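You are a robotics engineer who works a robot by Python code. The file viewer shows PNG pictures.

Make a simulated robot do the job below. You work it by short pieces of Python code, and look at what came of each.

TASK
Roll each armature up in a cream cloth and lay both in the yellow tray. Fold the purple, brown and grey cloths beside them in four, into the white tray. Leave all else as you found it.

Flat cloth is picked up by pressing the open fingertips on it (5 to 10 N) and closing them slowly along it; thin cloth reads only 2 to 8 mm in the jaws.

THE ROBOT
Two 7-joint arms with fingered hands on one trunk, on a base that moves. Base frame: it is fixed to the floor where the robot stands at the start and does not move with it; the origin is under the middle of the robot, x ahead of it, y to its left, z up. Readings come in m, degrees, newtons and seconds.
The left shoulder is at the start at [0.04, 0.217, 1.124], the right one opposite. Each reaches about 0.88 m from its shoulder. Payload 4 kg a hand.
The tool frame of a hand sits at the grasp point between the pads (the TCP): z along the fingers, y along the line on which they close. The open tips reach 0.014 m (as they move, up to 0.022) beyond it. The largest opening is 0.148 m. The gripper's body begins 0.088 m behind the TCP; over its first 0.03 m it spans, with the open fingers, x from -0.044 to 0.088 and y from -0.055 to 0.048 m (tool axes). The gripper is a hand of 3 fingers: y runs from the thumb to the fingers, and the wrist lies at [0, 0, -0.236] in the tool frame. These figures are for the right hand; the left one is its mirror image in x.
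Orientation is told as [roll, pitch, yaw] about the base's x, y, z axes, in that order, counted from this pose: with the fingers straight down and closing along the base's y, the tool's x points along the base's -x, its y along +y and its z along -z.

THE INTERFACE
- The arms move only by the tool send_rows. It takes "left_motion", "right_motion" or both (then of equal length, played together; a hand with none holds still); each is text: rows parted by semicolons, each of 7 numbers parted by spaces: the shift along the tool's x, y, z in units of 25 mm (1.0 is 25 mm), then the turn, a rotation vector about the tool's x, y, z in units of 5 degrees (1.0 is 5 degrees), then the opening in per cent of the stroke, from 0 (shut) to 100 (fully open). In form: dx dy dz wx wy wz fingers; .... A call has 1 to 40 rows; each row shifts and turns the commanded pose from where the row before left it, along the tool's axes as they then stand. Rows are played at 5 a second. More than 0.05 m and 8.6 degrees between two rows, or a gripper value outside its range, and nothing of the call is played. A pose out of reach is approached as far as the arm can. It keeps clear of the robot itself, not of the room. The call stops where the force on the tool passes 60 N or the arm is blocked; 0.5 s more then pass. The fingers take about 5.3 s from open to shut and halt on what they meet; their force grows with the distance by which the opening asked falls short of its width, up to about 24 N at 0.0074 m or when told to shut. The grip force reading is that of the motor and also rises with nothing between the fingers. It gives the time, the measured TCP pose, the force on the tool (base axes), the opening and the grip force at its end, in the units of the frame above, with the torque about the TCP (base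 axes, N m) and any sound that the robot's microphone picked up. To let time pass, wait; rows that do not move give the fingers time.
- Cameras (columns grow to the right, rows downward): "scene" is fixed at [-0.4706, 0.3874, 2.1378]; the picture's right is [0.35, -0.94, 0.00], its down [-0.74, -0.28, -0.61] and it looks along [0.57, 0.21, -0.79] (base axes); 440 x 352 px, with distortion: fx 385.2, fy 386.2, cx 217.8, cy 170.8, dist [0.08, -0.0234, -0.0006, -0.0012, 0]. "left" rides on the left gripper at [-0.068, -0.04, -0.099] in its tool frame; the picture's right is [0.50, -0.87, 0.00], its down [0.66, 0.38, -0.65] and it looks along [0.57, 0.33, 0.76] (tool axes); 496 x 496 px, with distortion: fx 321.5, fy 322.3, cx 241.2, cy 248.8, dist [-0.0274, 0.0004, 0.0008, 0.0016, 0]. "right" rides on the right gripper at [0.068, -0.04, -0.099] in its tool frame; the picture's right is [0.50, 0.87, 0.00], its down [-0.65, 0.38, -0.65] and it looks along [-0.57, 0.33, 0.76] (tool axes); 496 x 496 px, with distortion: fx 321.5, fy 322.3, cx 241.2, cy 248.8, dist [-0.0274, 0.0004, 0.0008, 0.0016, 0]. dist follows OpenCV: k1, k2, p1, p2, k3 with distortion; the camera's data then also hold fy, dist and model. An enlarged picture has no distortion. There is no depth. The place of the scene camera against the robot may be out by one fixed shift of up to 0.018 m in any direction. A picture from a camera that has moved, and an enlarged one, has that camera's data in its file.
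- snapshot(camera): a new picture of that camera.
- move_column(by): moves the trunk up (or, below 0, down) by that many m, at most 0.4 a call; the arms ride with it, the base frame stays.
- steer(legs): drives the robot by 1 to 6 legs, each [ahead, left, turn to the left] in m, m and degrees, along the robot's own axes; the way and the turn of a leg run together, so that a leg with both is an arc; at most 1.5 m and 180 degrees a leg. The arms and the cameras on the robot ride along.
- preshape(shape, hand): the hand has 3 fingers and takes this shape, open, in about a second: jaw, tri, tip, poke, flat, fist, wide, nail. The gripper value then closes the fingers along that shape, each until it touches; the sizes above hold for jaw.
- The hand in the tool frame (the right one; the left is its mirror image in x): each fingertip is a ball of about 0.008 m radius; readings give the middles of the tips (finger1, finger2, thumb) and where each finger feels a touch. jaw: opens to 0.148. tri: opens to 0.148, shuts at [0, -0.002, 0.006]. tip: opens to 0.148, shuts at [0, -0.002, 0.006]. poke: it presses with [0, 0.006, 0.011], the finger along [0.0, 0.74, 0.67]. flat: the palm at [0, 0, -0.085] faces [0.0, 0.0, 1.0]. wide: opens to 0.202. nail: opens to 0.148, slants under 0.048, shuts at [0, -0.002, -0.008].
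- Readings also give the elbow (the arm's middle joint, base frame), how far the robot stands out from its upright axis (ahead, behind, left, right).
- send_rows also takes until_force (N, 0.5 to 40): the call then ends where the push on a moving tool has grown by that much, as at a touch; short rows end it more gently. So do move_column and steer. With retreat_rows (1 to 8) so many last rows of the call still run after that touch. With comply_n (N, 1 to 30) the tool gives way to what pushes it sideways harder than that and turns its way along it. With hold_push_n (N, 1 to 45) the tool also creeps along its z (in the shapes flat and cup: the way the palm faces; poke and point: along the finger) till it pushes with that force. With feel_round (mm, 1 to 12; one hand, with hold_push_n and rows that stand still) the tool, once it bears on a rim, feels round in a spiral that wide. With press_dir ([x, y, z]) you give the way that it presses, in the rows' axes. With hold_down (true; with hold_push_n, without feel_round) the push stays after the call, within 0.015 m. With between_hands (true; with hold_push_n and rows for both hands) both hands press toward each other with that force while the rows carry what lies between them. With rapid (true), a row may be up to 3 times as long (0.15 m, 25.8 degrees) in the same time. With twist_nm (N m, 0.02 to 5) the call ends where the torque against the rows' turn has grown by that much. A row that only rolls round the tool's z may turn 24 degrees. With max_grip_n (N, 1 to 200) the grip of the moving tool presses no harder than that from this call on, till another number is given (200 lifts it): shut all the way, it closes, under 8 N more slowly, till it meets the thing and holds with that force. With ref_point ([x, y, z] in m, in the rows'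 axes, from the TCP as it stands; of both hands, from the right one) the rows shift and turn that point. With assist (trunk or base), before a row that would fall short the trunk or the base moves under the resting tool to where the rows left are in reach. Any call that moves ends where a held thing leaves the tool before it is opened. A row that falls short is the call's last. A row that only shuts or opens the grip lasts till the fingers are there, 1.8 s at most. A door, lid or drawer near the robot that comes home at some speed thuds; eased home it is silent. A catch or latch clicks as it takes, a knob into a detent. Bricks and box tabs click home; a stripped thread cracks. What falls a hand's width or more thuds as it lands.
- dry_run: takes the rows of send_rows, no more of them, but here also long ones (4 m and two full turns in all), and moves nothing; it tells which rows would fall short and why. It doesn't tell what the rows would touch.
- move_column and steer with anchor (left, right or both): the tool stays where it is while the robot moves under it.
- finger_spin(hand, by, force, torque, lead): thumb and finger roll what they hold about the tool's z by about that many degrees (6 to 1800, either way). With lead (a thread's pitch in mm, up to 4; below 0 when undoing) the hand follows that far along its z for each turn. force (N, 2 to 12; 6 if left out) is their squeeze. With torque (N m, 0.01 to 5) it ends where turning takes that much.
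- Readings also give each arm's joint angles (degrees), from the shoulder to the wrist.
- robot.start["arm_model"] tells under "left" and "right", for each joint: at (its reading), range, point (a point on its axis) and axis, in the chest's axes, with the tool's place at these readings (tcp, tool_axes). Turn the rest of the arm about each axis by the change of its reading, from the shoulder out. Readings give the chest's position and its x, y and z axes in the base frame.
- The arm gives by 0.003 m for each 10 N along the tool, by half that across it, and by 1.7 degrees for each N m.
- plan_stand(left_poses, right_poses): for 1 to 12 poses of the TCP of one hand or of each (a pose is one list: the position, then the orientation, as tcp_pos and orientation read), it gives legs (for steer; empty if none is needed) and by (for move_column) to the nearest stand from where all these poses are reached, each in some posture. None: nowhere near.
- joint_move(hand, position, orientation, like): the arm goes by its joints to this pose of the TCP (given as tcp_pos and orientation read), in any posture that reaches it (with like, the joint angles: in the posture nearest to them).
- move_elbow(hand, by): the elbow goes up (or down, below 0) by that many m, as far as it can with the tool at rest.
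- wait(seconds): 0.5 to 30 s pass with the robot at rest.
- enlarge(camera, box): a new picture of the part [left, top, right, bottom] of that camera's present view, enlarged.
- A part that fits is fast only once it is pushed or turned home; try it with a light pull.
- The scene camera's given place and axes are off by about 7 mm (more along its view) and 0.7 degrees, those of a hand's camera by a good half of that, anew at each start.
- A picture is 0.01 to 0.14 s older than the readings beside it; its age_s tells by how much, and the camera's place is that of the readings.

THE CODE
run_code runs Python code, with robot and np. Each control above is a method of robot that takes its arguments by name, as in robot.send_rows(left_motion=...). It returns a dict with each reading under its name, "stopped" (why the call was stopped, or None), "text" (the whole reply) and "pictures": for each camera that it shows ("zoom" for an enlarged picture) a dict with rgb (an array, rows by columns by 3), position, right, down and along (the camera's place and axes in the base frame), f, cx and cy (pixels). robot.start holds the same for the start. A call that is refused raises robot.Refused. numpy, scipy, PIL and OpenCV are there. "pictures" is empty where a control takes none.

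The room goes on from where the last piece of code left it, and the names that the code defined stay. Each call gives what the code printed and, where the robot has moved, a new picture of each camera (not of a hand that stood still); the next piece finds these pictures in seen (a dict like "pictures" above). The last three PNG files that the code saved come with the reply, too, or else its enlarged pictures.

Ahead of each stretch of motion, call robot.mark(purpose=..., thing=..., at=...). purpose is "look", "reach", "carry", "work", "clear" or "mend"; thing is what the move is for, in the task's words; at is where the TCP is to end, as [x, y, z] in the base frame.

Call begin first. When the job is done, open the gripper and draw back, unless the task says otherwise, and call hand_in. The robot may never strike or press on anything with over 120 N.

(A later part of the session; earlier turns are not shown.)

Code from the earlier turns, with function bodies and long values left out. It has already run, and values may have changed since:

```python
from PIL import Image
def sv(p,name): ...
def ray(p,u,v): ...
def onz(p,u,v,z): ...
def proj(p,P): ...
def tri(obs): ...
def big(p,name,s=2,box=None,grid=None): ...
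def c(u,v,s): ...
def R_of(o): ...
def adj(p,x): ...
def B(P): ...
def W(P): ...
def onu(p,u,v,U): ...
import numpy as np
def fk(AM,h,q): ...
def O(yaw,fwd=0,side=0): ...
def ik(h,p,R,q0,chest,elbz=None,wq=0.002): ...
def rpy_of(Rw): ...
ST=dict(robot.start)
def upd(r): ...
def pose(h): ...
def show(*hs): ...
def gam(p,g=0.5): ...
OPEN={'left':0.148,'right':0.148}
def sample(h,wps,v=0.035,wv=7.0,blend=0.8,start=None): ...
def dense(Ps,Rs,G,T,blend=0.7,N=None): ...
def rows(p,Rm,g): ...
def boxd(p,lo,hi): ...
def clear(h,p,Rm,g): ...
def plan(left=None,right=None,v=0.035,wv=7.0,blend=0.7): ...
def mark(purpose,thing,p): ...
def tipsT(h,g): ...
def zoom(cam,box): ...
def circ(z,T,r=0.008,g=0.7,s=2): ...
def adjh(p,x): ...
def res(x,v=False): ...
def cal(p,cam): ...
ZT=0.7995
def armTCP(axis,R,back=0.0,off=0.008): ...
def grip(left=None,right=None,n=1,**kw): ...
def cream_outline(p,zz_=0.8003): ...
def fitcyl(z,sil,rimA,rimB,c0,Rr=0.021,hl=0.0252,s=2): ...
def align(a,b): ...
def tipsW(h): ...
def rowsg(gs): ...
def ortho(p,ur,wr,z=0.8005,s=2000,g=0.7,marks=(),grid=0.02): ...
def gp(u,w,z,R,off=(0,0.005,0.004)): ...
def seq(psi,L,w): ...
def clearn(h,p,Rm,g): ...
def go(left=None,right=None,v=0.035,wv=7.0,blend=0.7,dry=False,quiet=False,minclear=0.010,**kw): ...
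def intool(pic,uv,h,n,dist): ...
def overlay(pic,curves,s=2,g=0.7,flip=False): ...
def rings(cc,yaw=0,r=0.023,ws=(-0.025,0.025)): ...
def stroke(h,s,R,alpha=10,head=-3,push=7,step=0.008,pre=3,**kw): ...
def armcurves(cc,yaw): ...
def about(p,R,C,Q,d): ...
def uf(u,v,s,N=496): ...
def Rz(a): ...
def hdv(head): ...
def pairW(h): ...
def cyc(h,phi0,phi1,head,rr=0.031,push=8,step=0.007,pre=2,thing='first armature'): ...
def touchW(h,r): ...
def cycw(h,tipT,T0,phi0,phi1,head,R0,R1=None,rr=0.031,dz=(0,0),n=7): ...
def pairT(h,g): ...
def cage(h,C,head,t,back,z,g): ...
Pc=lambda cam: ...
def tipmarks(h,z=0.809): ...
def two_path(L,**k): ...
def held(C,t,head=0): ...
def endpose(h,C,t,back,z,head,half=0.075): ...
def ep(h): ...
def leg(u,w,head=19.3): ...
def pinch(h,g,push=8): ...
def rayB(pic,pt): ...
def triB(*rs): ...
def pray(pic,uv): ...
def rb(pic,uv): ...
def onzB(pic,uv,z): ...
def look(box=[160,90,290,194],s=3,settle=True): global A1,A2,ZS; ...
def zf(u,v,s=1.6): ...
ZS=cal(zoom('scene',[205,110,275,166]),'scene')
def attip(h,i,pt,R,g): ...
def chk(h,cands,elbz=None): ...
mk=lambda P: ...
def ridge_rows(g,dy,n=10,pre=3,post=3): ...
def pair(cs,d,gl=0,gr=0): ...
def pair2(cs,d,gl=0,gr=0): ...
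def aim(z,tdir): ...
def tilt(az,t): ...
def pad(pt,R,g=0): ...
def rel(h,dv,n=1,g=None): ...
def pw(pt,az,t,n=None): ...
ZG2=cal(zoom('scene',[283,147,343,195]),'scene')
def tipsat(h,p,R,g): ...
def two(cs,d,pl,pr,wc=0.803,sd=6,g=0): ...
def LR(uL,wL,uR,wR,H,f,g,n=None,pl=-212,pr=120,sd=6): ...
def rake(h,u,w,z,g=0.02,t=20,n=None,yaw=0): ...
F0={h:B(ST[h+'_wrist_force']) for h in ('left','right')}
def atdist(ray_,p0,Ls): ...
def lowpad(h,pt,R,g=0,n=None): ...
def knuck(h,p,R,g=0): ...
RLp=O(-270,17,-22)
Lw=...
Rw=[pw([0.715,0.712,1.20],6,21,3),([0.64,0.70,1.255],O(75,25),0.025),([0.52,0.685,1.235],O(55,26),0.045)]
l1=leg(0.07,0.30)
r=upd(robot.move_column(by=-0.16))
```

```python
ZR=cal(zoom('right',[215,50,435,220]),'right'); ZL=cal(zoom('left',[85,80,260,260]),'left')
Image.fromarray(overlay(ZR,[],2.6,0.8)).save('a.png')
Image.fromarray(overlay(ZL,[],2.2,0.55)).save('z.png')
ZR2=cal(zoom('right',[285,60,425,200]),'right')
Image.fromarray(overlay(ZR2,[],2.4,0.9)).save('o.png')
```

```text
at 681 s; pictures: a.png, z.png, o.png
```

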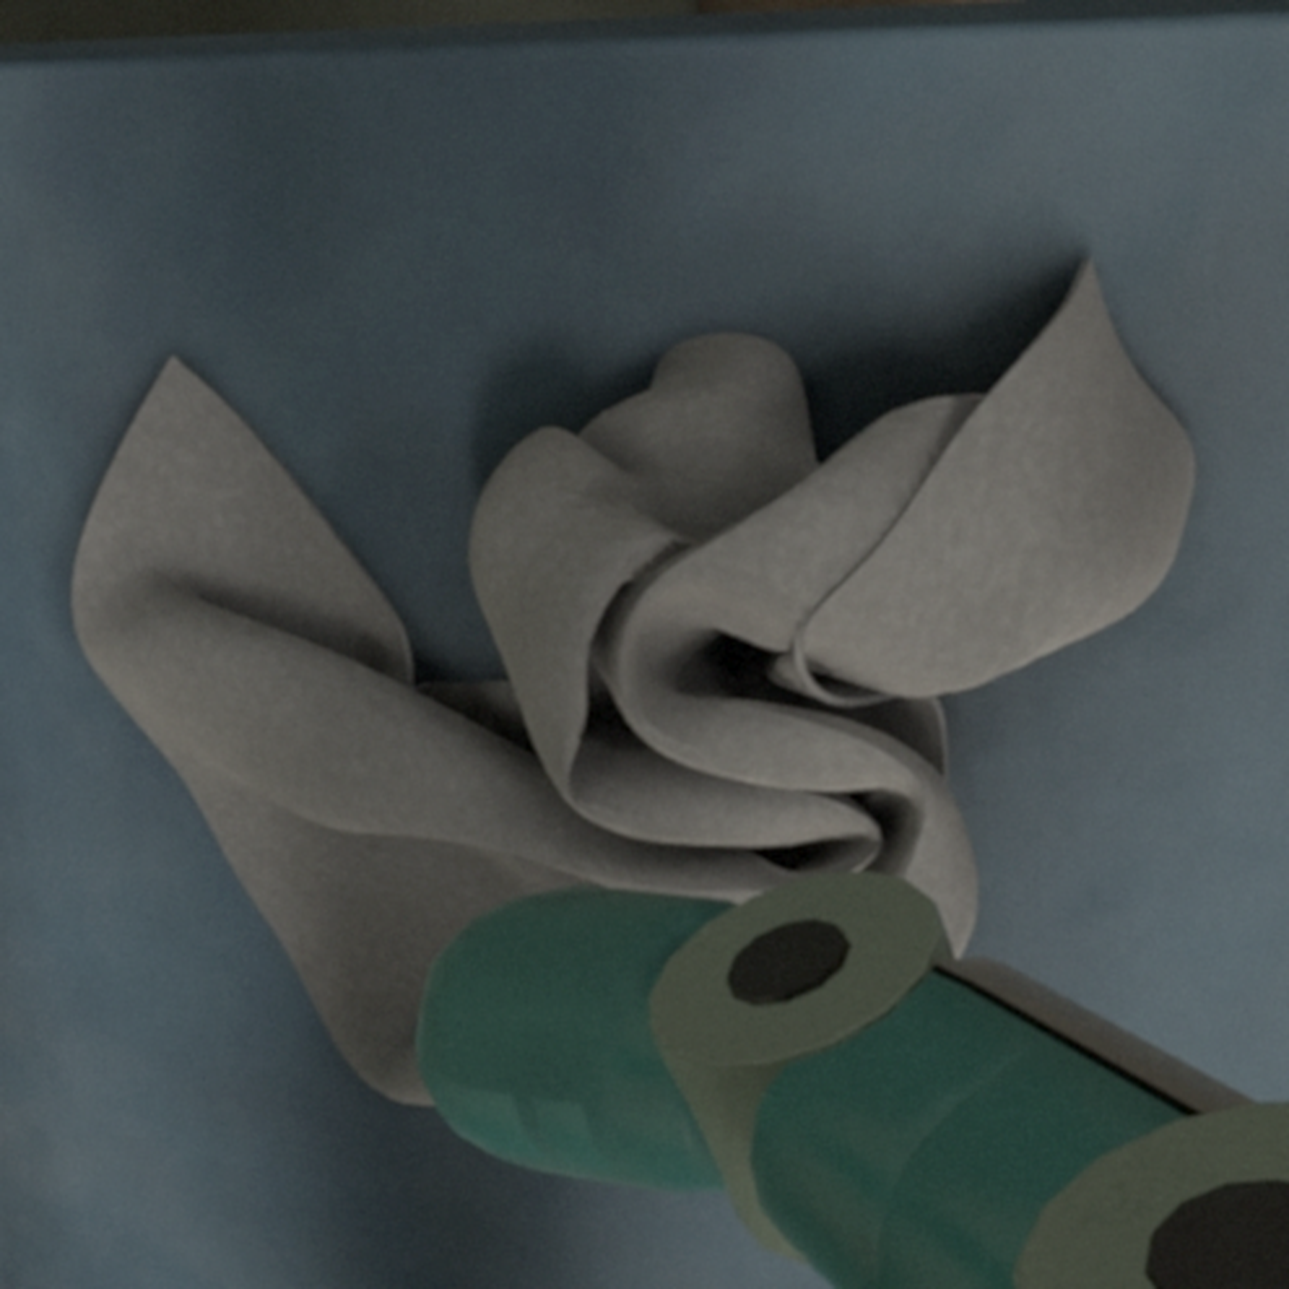

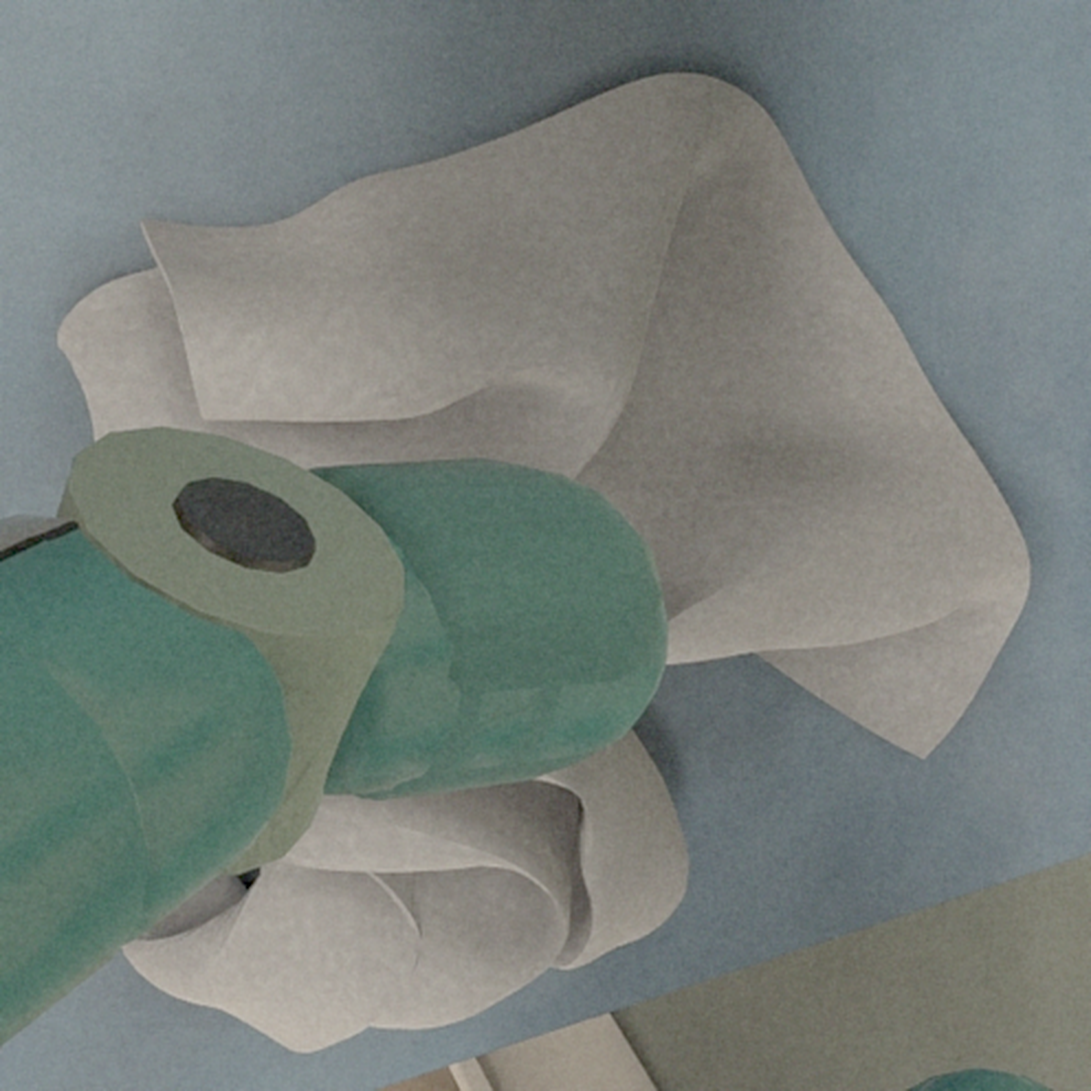

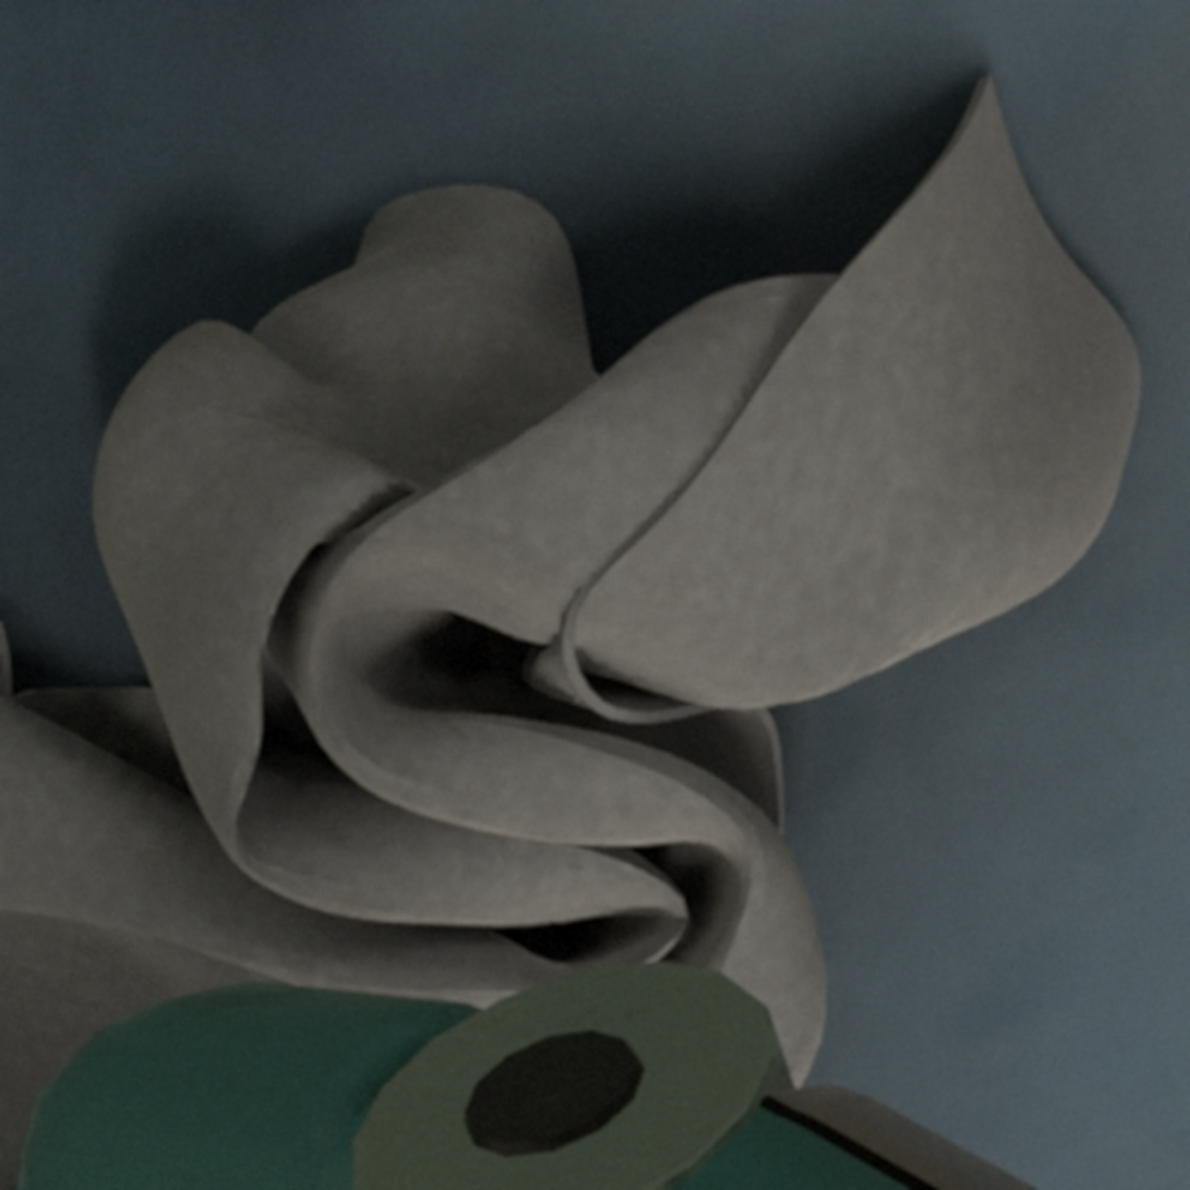

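```python
G1,e=triB(rb(ZR,c(173,355,2.6)),rb(ZL,c(925,757,2.2)),rb(ZG2,c(919,239,3))); print('G1',G1,e)
G2,e=triB(rb(ZL,c(143,222,2.2)),rb(ZG2,c(268,802,3))); print('G2',G2,e)
G3,e=triB(rb(ZR,c(1090,260,2.6)),rb(ZG2,c(1153,888,3))); print('G3',G3,e)
print('arch',*triB(rb(ZL,c(203,418,2.2)),rb(ZG2,c(411,722,3))))
print('tip4',*triB(rb(ZL,c(58,345,2.2)),rb(ZG2,c(365,876,3)),rb(ZR,c(958,957,2.6))))
pts=[(925,757),(985,665),(1028,585),(1005,500),(940,400),(870,285),(800,170),(760,105),(690,73),(600,95),(480,148),(350,182),(270,222),(143,222)]
P=np.array([onzB(ZL,c(*p,2.2),0.802) for p in pts]); print(P.round(3)); print(np.linalg.norm(np.diff(P,axis=0),axis=1).sum())
Image.fromarray(np.hstack([ortho(ZL,(0.58,0.86),(-0.01,0.23),z=0.802,s=3200,g=0.55,grid=0.02),ortho(ZR,(0.58,0.86),(-0.01,0.23),z=0.802,s=3200,g=0.6,grid=0.02)])).save('o.png')
```

```text
G1 [0.7859 0.0306 0.8013] [0.0007, 0.0006, 0.0003]
G2 [0.6427 0.1806 0.7997] [0.0002, 0.0002]
G3 [0.6218 0.0126 0.804 ] [0.0001, 0.0001]
arch [0.6406 0.1582 0.8295] [0.0, 0.0]
tip4 [0.6264 0.156  0.7832] [0.0025, 0.0097, 0.0089]
[[0.786 0.031 0.802]
 [0.803 0.052 0.802]
 [0.815 0.07  0.802]
 [0.808 0.093 0.802]
 [0.792 0.12  0.802]
 [0.776 0.147 0.802]
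 [0.762 0.172 0.802]
 [0.755 0.184 0.802]
 [0.742 0.192 0.802]
 [0.724 0.19  0.802]
 [0.701 0.185 0.802]
 [0.677 0.183 0.802]
 [0.663 0.178 0.802]
 [0.642 0.181 0.802]]
0.29432923327065175
at 681 s; pictures: o.png
```

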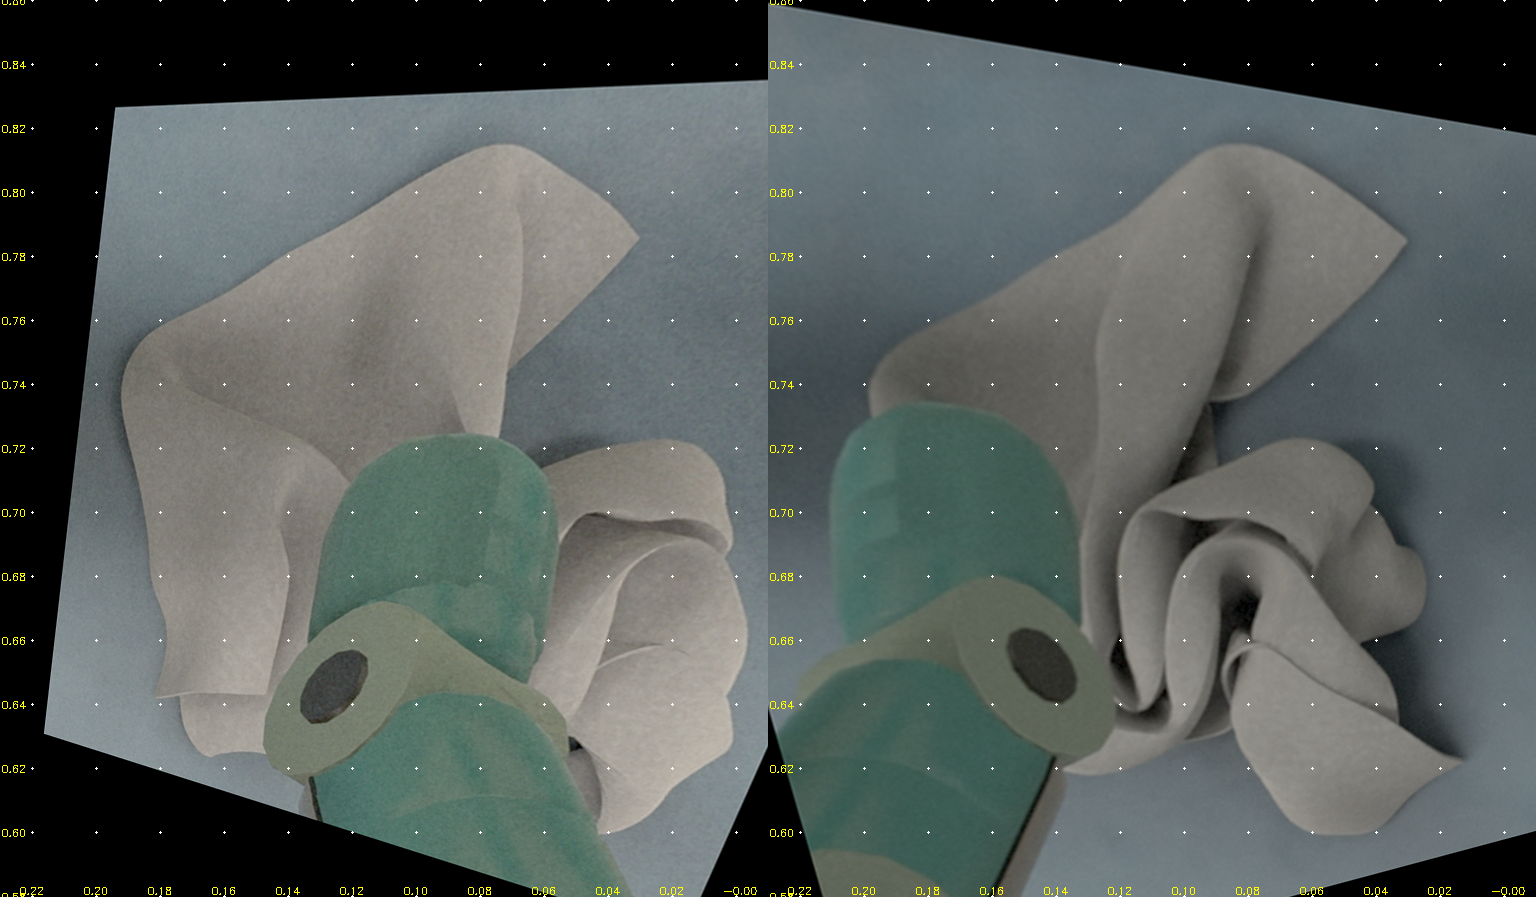

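```python
pR=np.array([0.785,0.049,ZT+0.015])
Lw=[([0.645,0.205,0.96],O(-205,12),0.045),([0.645,0.185,0.885],O(-180,0),0.045)]
Rw=[([0.75,0.04,0.96],O(20,10),0.04),(pR+[0,0,0.05],O(2),0.04)]
chk('left',[x[:2] for x in Lw]); chk('right',[x[:2] for x in Rw])
mark('reach','grey cloth',pR)
r=go(left=Lw,right=Rw)
print([r[k] for k in r if 'reach' in k]); show()
A1=Pc('right'); A2=Pc('left')
Image.fromarray(np.hstack([overlay(A2,[G2],1.6,0.5,True),overlay(A1,tipsat('right',pR,O(2),0.04),1.6,0.5,True)])).save('a.png')
```

```text
left [0.645 0.205 0.96 ] q [  87.   27.  -78.  113.  122. -124.   13.] err 0.000 elb [0.55 0.48 1.14]
left [0.645 0.185 0.885] q [  80.   22.  -83.  100.  121. -117.   27.] err 0.000 elb [0.56 0.45 1.1 ]
right [0.75 0.04 0.96] q [ 110.   17. -117.   85.  126.  -80.  -25.] err 0.000 elb [ 0.55 -0.18  1.26]
right [0.785 0.049 0.864] q [  96.    8. -118.   57.  135.  -85.  -23.] err 0.000 elb [ 0.57 -0.12  1.18]
left 12 rows shelf 0.304 body-table 0.145 tips-table 0.072
right 12 rows shelf 0.516 body-table 0.125 tips-table 0.051
[]
t 684.8 stopped None base [0.1664 0.1244] 19.3 chest z 1.1535
left [0.6465 0.1849 0.8836] rpy [  0.1   0.  180. ] F [0.4 0.2 0.6] w 0.0439 g 0.1 q [  81.   22.  -84.  102.  121. -116.   27.] elb [0.56 0.45 1.1 ]
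right [0.7858 0.0497 0.863 ] rpy [0.  0.2 2.1] F [-0.5 -0.5 -0.2] w 0.0388 g 0.1 q [  97.    8. -118.   59.  135.  -84.  -23.] elb [ 0.57 -0.12  1.18]
at 685 s; pictures: scene, right, left, a.png
```

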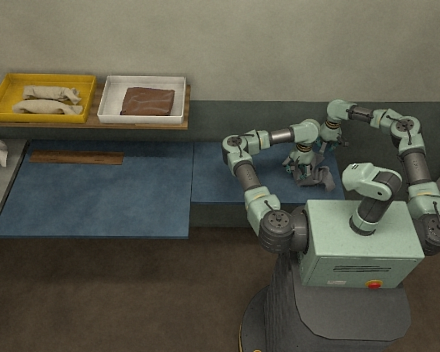

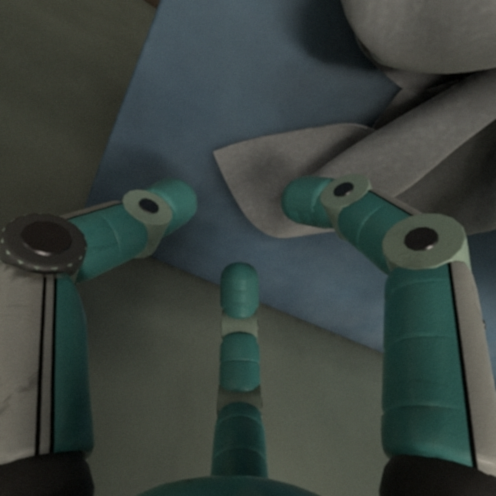

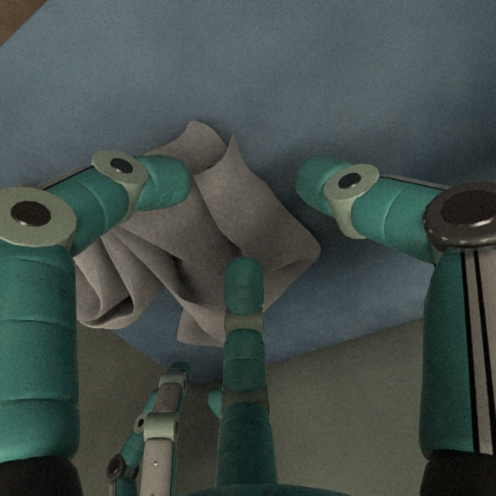

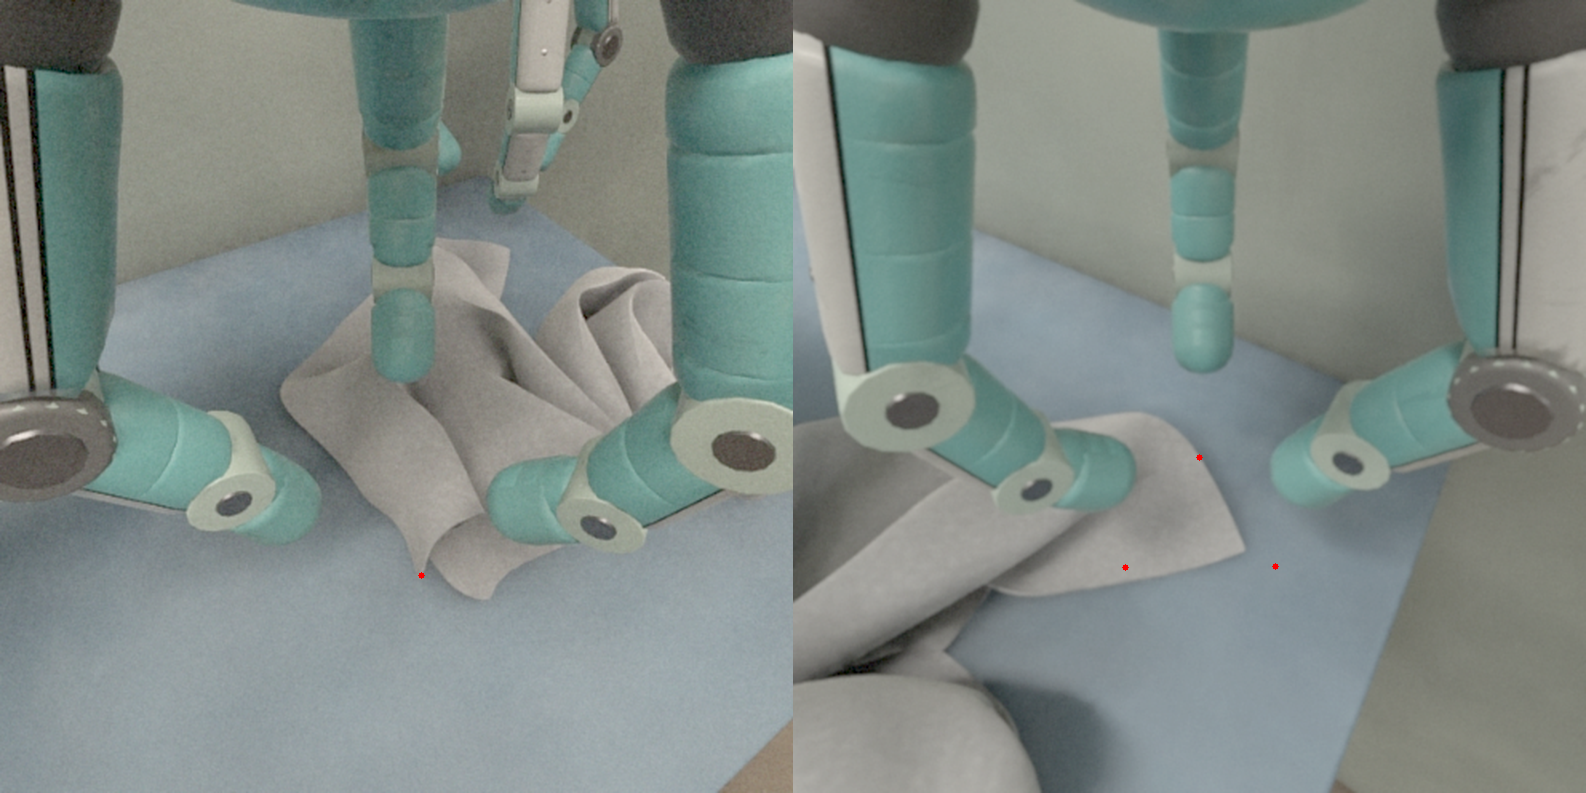

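```python
ZL2=cal(zoom('left',[170,110,290,230]),'left')
ZG3=cal(zoom('scene',[290,168,310,192]),'scene')
Image.fromarray(overlay(ZL2,[],2,0.55,True)).save('a.png')
im=Image.fromarray(overlay(ZG2,[],3,0.6)).crop((200,620,560,920)).resize((1080,900),Image.LANCZOS); im.save('z.png')
print('G2',*triB(rb(A2,uf(421,578,1.6)),rb(ZL,c(143,222,2.2)),rb(ZG2,c(268,802,3))))
print('lower tip',*triB(rb(A2,uf(488,598,1.6)),rb(ZL,c(58,345,2.2)),rb(ZG2,c(365,876,3))))
```

```text
G2 [0.6423 0.1808 0.7999] [0.0006, 0.0003, 0.0004]
lower tip [0.6237 0.1647 0.8019] [0.0009, 0.0004, 0.0005]
at 685 s; pictures: a.png, z.png
```

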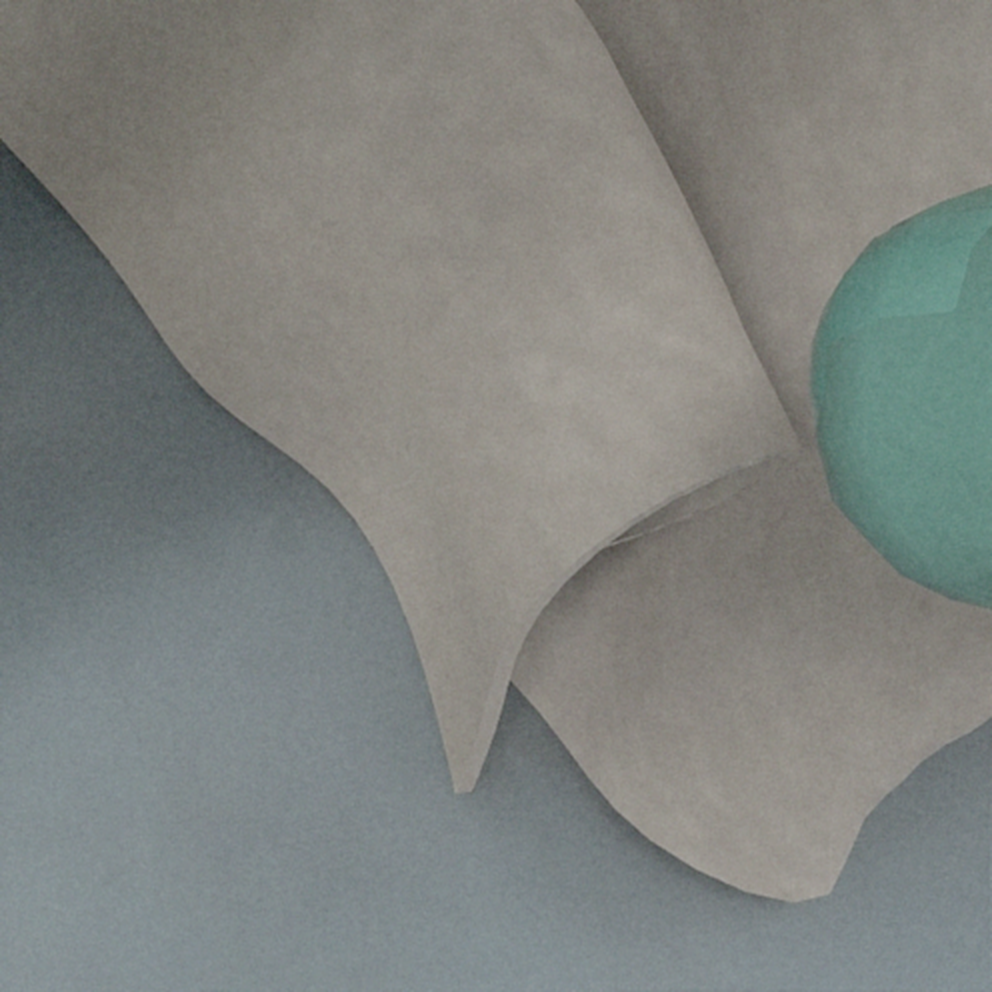

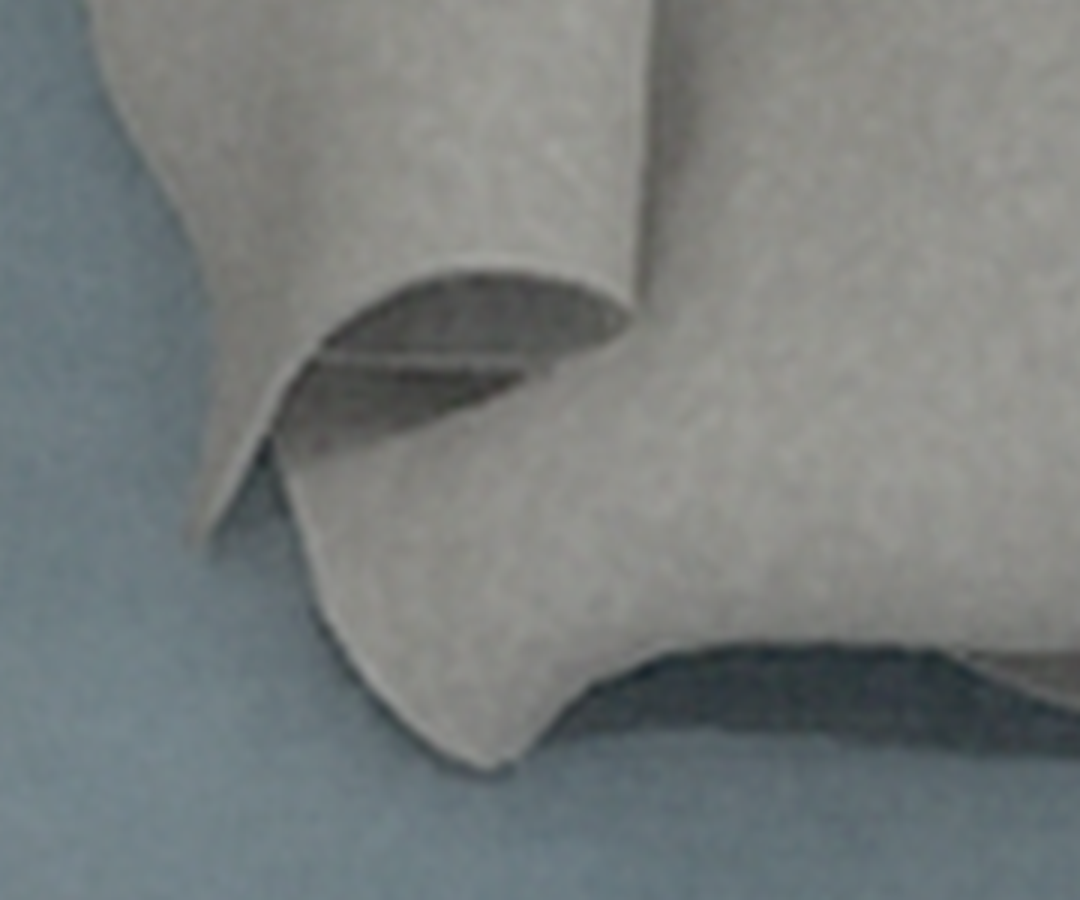

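```python
def curve_tri(picA,ptsA,picB,ptsB,n=40):
    Bd=np.vstack([np.linspace(a,b,n) for a,b in zip(ptsB[:-1],ptsB[1:])])
    for p in ptsA:
        ra=rb(picA,p); best=min((triB(ra,rb(picB,q)) for q in Bd),key=lambda x:x[1][0]); print(best[0].round(4),best[1])
eA=[c(*p,2) for p in [(455,790),(425,670),(395,580),(345,503),(270,440),(190,375),(100,250),(5,145)]]
eB=np.array([c(*p,2.2) for p in [(143,222),(200,226),(260,225),(300,212),(345,185),(420,166),(480,148),(600,95),(690,73)]])
curve_tri(ZL2,eA,ZL,eB)
print('side edge')
eA=[c(*p,2) for p in [(490,740),(512,670),(540,605),(600,548),(680,500),(790,450)]]
eB=np.array([c(200+x/3,620+y/3,3) for x,y in [(200,545),(245,470),(290,375),(340,322),(410,280),(480,262),(560,272),(638,310)]])
curve_tri(ZL2,eA,ZG2,eB)
print('under-fold edge')
curve_tri(ZL2,[c(615,543,2),c(690,515,2)],ZG2,np.array([c(200+x/3,620+y/3,3) for x,y in [(315,355),(540,368),(620,330)]]))
print('lower edge')
curve_tri(ZL2,[c(515,685,2),c(600,790,2)],ZG2,np.array([c(200+x/3,620+y/3,3) for x,y in [(275,440),(300,540),(330,630),(400,720),(490,770)]]))
```

```text
[0.6384 0.1928 0.8779] [0.0102, 0.0102]
[0.6434 0.1859 0.8547] [0.0095, 0.0095]
[0.652  0.1758 0.8225] [0.009, 0.009]
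[0.6487 0.1739 0.8155] [0.0093, 0.0093]
[0.6485 0.1682 0.8006] [0.0107, 0.0107]
[0.6379 0.1734 0.8164] [0.0124, 0.0124]
[0.6399 0.1607 0.7785] [0.014, 0.014]
[0.4997 0.3746 1.4245] [0.0132, 0.0132]
side edge
[0.7116 0.1341 0.7345] [0.0, 0.0]
[0.6878 0.1522 0.7701] [0.0, 0.0]
[0.6799 0.1601 0.7775] [0.0, 0.0]
[0.6853 0.1629 0.7613] [0.0, 0.0]
[0.7103 0.1583 0.7062] [0.0008, 0.0008]
[0.7041 0.1674 0.7174] [0.0074, 0.0074]
under-fold edge
[0.685  0.1634 0.7629] [0.0013, 0.0013]
[0.6864 0.1666 0.7613] [0.0049, 0.0049]
lower edge
[0.7684 0.1052 0.6046] [0.0081, 0.0081]
[0.7487 0.1333 0.6771] [0.0113, 0.0113]
at 685 s; pictures: none, as the robot has not moved
```

```python
eA=[uf(*p,2) for p in [(455,790),(425,670),(395,580),(345,503),(270,440),(190,375),(100,250),(5,145)]]
eB=np.array([c(*p,2.2) for p in [(143,222),(200,226),(260,225),(300,212),(345,185),(420,166),(480,148),(600,95),(690,73)]])
curve_tri(ZL2,eA,ZL,eB)
print('side edge')
eA=[uf(*p,2) for p in [(490,740),(512,670),(540,605),(600,548),(680,500),(790,450)]]
eB=np.array([c(200+x/3,620+y/3,3) for x,y in [(200,545),(245,470),(290,375),(340,322),(410,280),(480,262),(560,272),(638,310)]])
curve_tri(ZL2,eA,ZG2,eB)
print('under-fold edge')
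curve_tri(ZL2,[uf(615,543,2),uf(690,515,2)],ZG2,np.array([c(200+x/3,620+y/3,3) for x,y in [(315,355),(540,368),(620,330)]]))
print('lower edge')
curve_tri(ZL2,[uf(515,685,2),uf(600,790,2)],ZG2,np.array([c(200+x/3,620+y/3,3) for x,y in [(275,440),(300,540),(330,630),(400,720),(490,770)]]))
```

```text
[0.6421 0.1822 0.8021] [0.0007, 0.0007]
[0.6481 0.1816 0.8074] [0.0, 0.0]
[0.6558 0.1795 0.8047] [0.0, 0.0]
[0.6584 0.1819 0.8142] [0.0, 0.0]
[0.6545 0.1887 0.8358] [0.0, 0.0]
[0.6507 0.1948 0.8546] [0.0, 0.0]
[0.6787 0.1894 0.8242] [0.0, 0.0]
[0.68   0.1941 0.8386] [0.0, 0.0]
side edge
[0.6426 0.1798 0.8049] [0.0, 0.0]
[0.6422 0.1786 0.8156] [0.0, 0.0]
[0.6423 0.1768 0.8229] [0.0, 0.0]
[0.6407 0.1739 0.8305] [0.0, 0.0]
[0.6387 0.17   0.8363] [0.0, 0.0]
[0.6395 0.1609 0.8324] [0.0, 0.0]
under-fold edge
[0.6463 0.168  0.8154] [0.0, 0.0]
[0.6448 0.1632 0.8171] [0.0001, 0.0001]
lower edge
[0.6427 0.1779 0.8115] [0.0001, 0.0001]
[0.6339 0.1771 0.8119] [0.0, 0.0]
at 685 s; pictures: none, as the robot has not moved
```

```python
pR=np.array([0.7845,0.050,ZT+0.015]); pL=np.array([0.648,0.168,0.834])
mark('reach','grey cloth',pL)
r=go(left=[(pL+[0,0,0.028],O(-210),0.04),(pL,O(-210),0.04,3)],right=[(pR+[0,0,0.022],O(2),0.04),(pR,O(2),0.04,3)],blend=0.4)
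look([270,130,350,194],settle=False); print(tipsW('left').round(4))
```

```text
left 9 rows shelf 0.380 body-table 0.094 tips-table 0.020
right 9 rows shelf 0.516 body-table 0.075 tips-table 0.001
[[0.6199 0.1688 0.828 ]
 [0.6621 0.1443 0.8287]
 [0.6615 0.193  0.8276]]
at 687 s; pictures: scene, right, left, a.png, z.png
```

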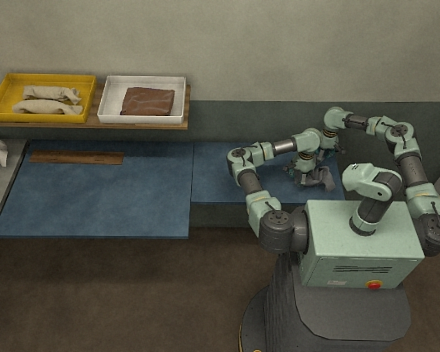

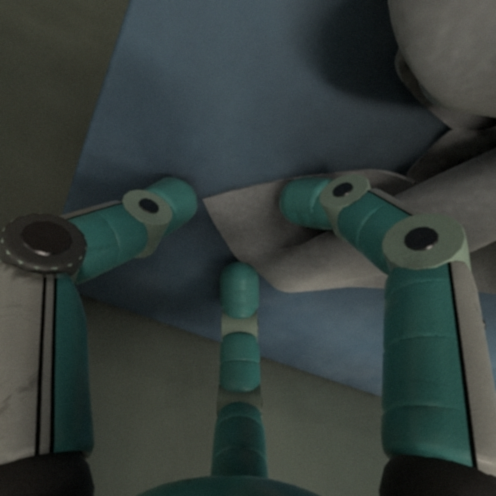

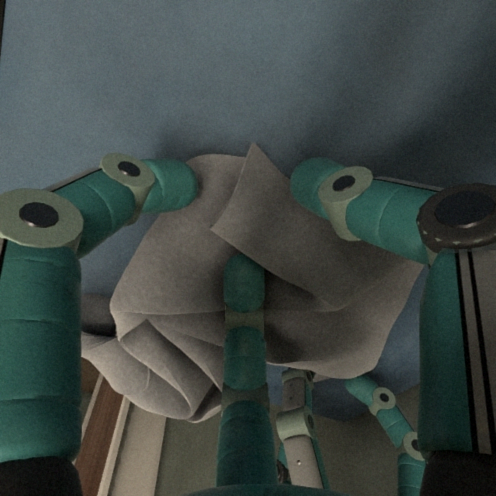

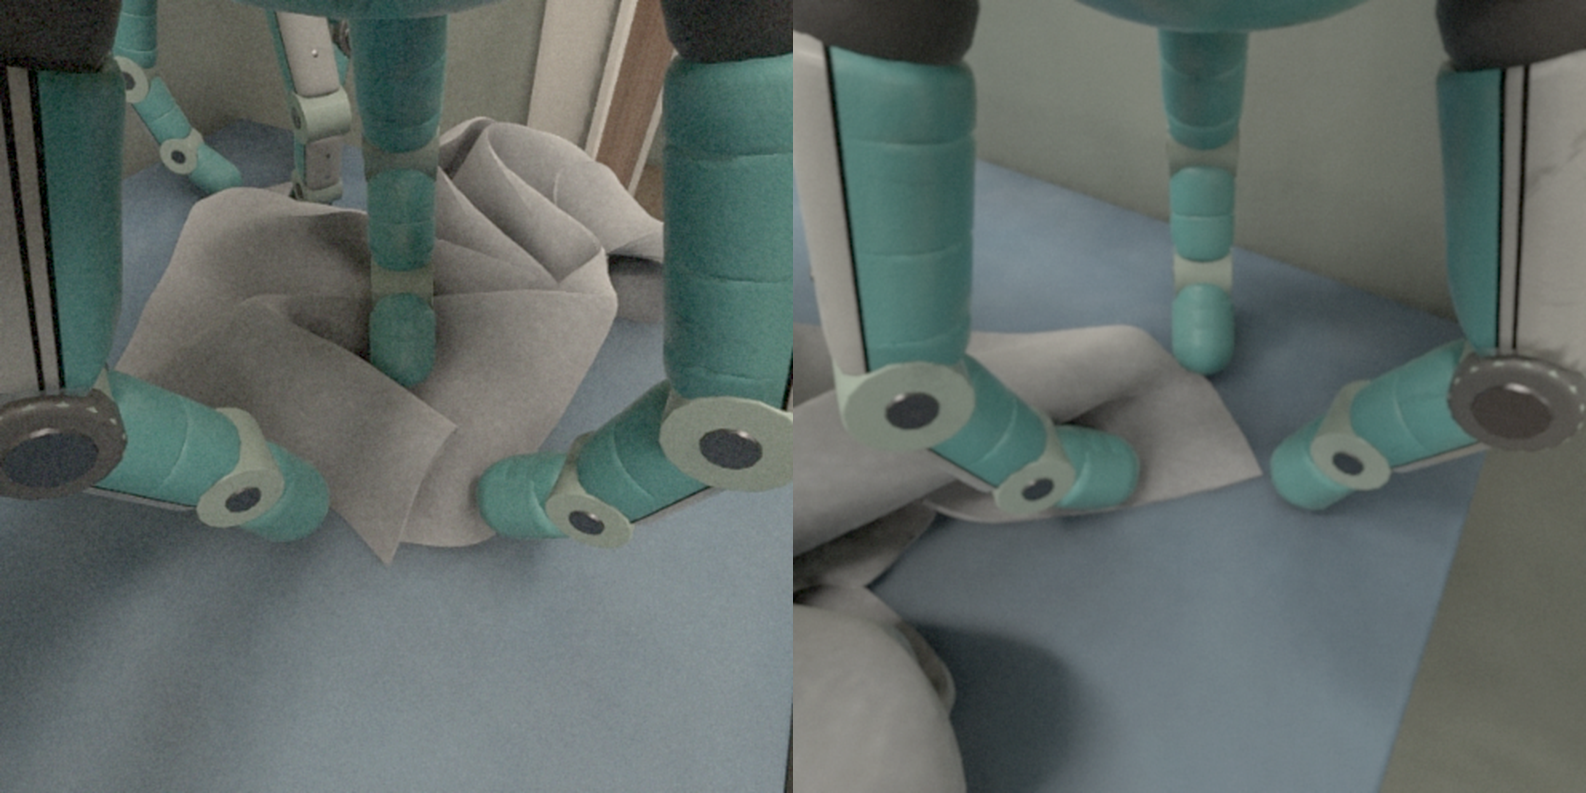

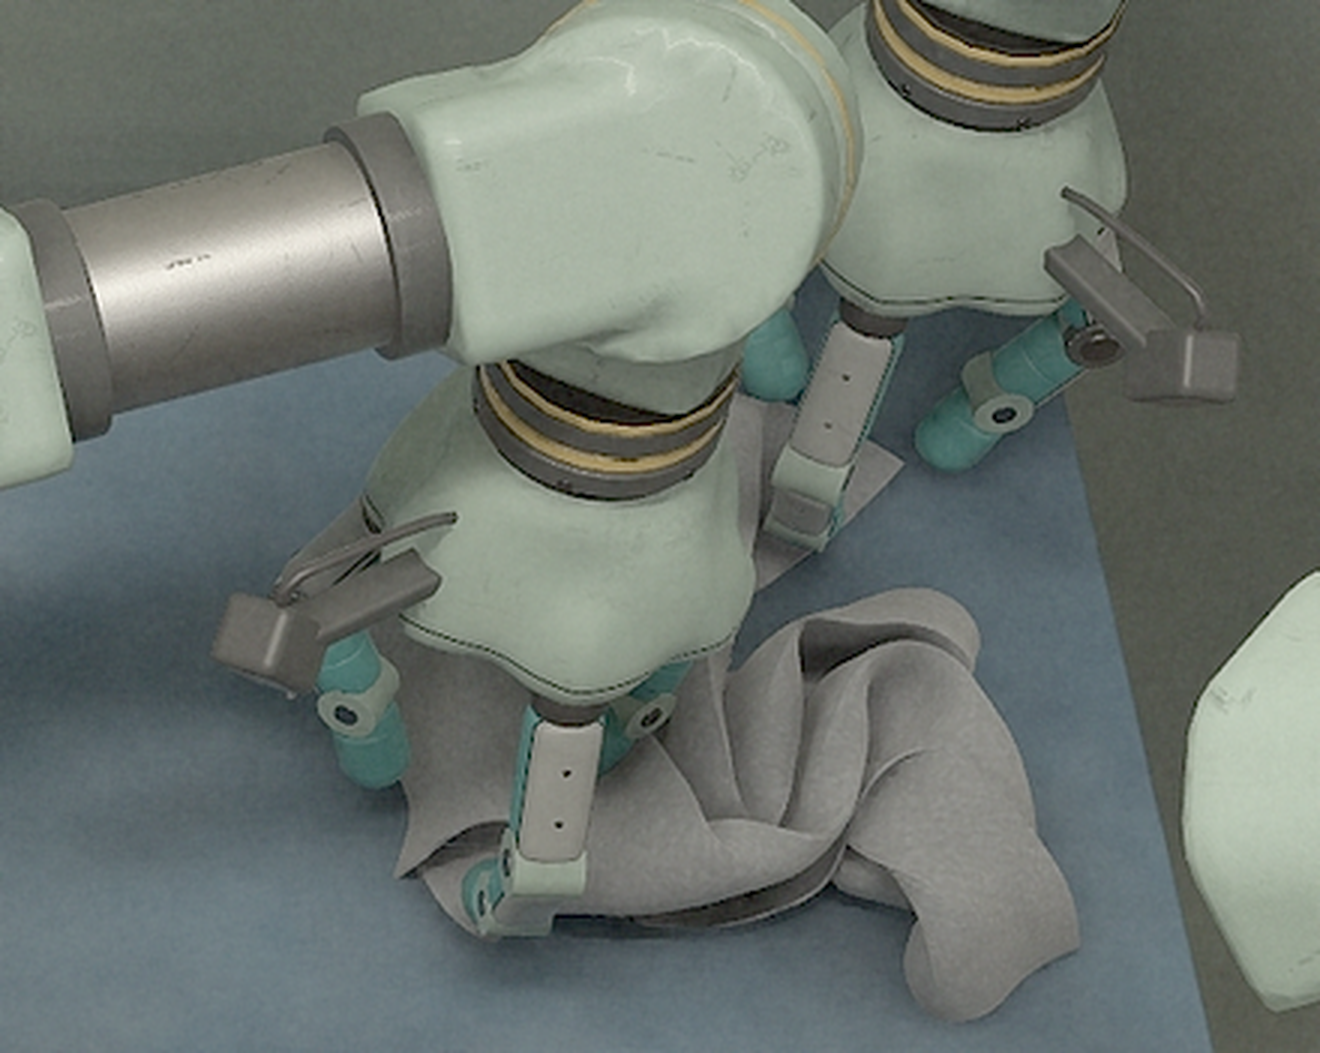

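```python
print('tip',*triB(rb(A2,uf(388,566,1.6)),rb(ZS,c(398,878,3))))
eB=np.array([c(*p,3) for p in [(398,878),(430,850),(460,830),(505,821),(560,830)]])
curve_tri(A2,[uf(*p,1.6) for p in [(403,530),(420,485),(438,452),(456,429)]],ZS,eB)
eB=np.array([c(*p,3) for p in [(398,878),(408,830),(405,790),(385,740)]])
curve_tri(A2,[uf(*p,1.6) for p in [(360,538),(332,512)]],ZS,eB)
ZL3=cal(zoom('left',[170,120,310,290]),'left')
Image.fromarray(overlay(ZL3,[],2,0.55,True)).save('a.png')
```

```text
tip [0.6418 0.1864 0.8018] [0.0007, 0.0007]
[0.6403 0.1817 0.8136] [0.0, 0.0]
[0.6396 0.175  0.8255] [0.0, 0.0]
[0.6389 0.1677 0.8302] [0.0, 0.0]
[0.6374 0.1619 0.8332] [0.0, 0.0]
[0.6539 0.1822 0.796 ] [0.0, 0.0]
[0.6646 0.18   0.7972] [0.0, 0.0]
at 687 s; pictures: a.png
```

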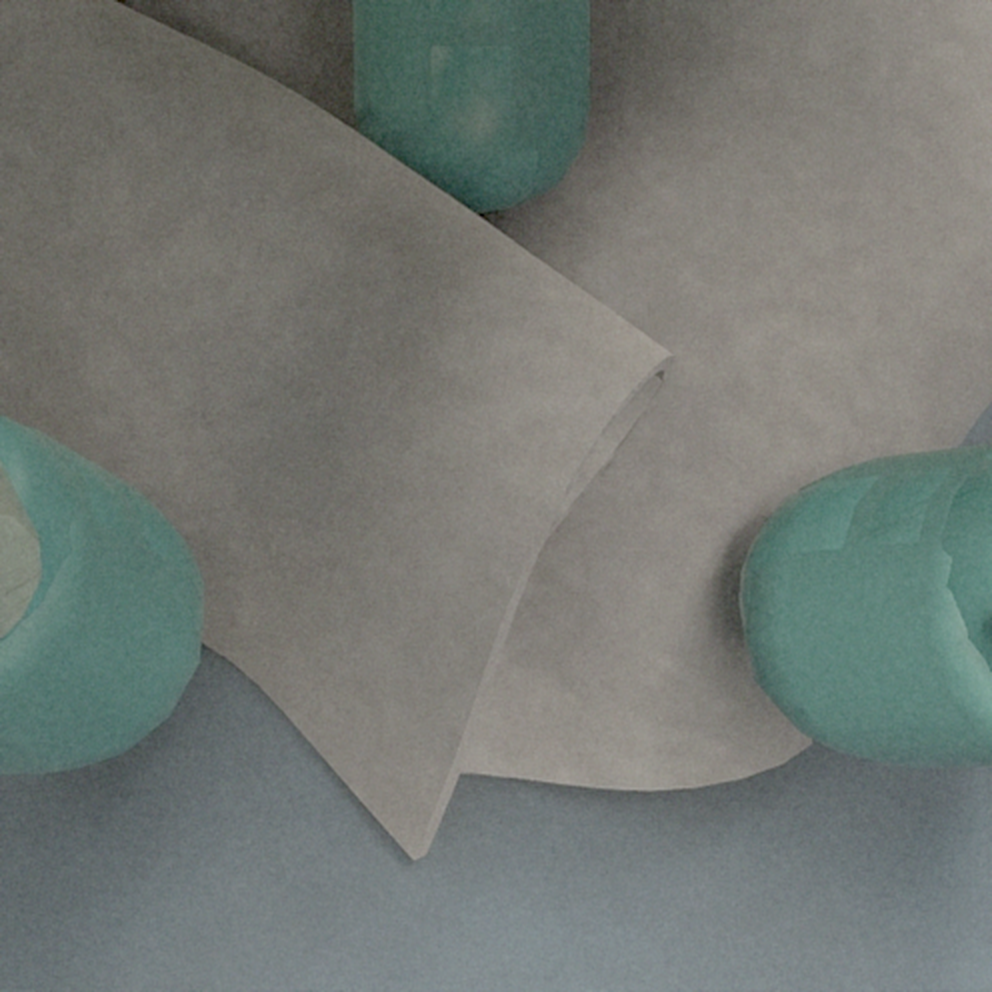

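```python
mark('work','grey cloth',pR)
r=pinch('right',0.04)
r=upd(robot.send_rows(left_motion=rel('left',[0,0,0.001],6,g=0)+';'+rowsg([0,0]))); OPEN['left']=0
show(); look([270,130,350,194],settle=False)
print(np.round(ST['left_fingertips'],4),np.round(ST['right_fingertips'],4))
```

```text
t 693.4 stopped None base [0.1664 0.1244] 19.3 chest z 1.153
left [0.6471 0.1686 0.8352] rpy [  0.1  -0.1 150.2] F [0.  0.3 0.8] w 0.0 g 23.9 q [  72.   19.  -79.   98.  114. -120.   -3.] elb [0.55 0.43 1.05]
right [0.7849 0.0501 0.8159] rpy [ 0.2 -0.3  2.1] F [-0.9  0.   6.3] w 0.0 g 23.8 q [  92.    7. -120.   57.  131.  -79.  -25.] elb [ 0.58 -0.11  1.15]
[[-0.0075  0.0072  0.0064]
 [ 0.0078  0.0075  0.0069]
 [ 0.0004 -0.0042  0.0067]] [[ 0.0088  0.0064  0.0047]
 [-0.0074  0.0069  0.0072]
 [ 0.0006 -0.0059  0.0065]]
at 693 s; pictures: scene, right, left, a.png, z.png
```

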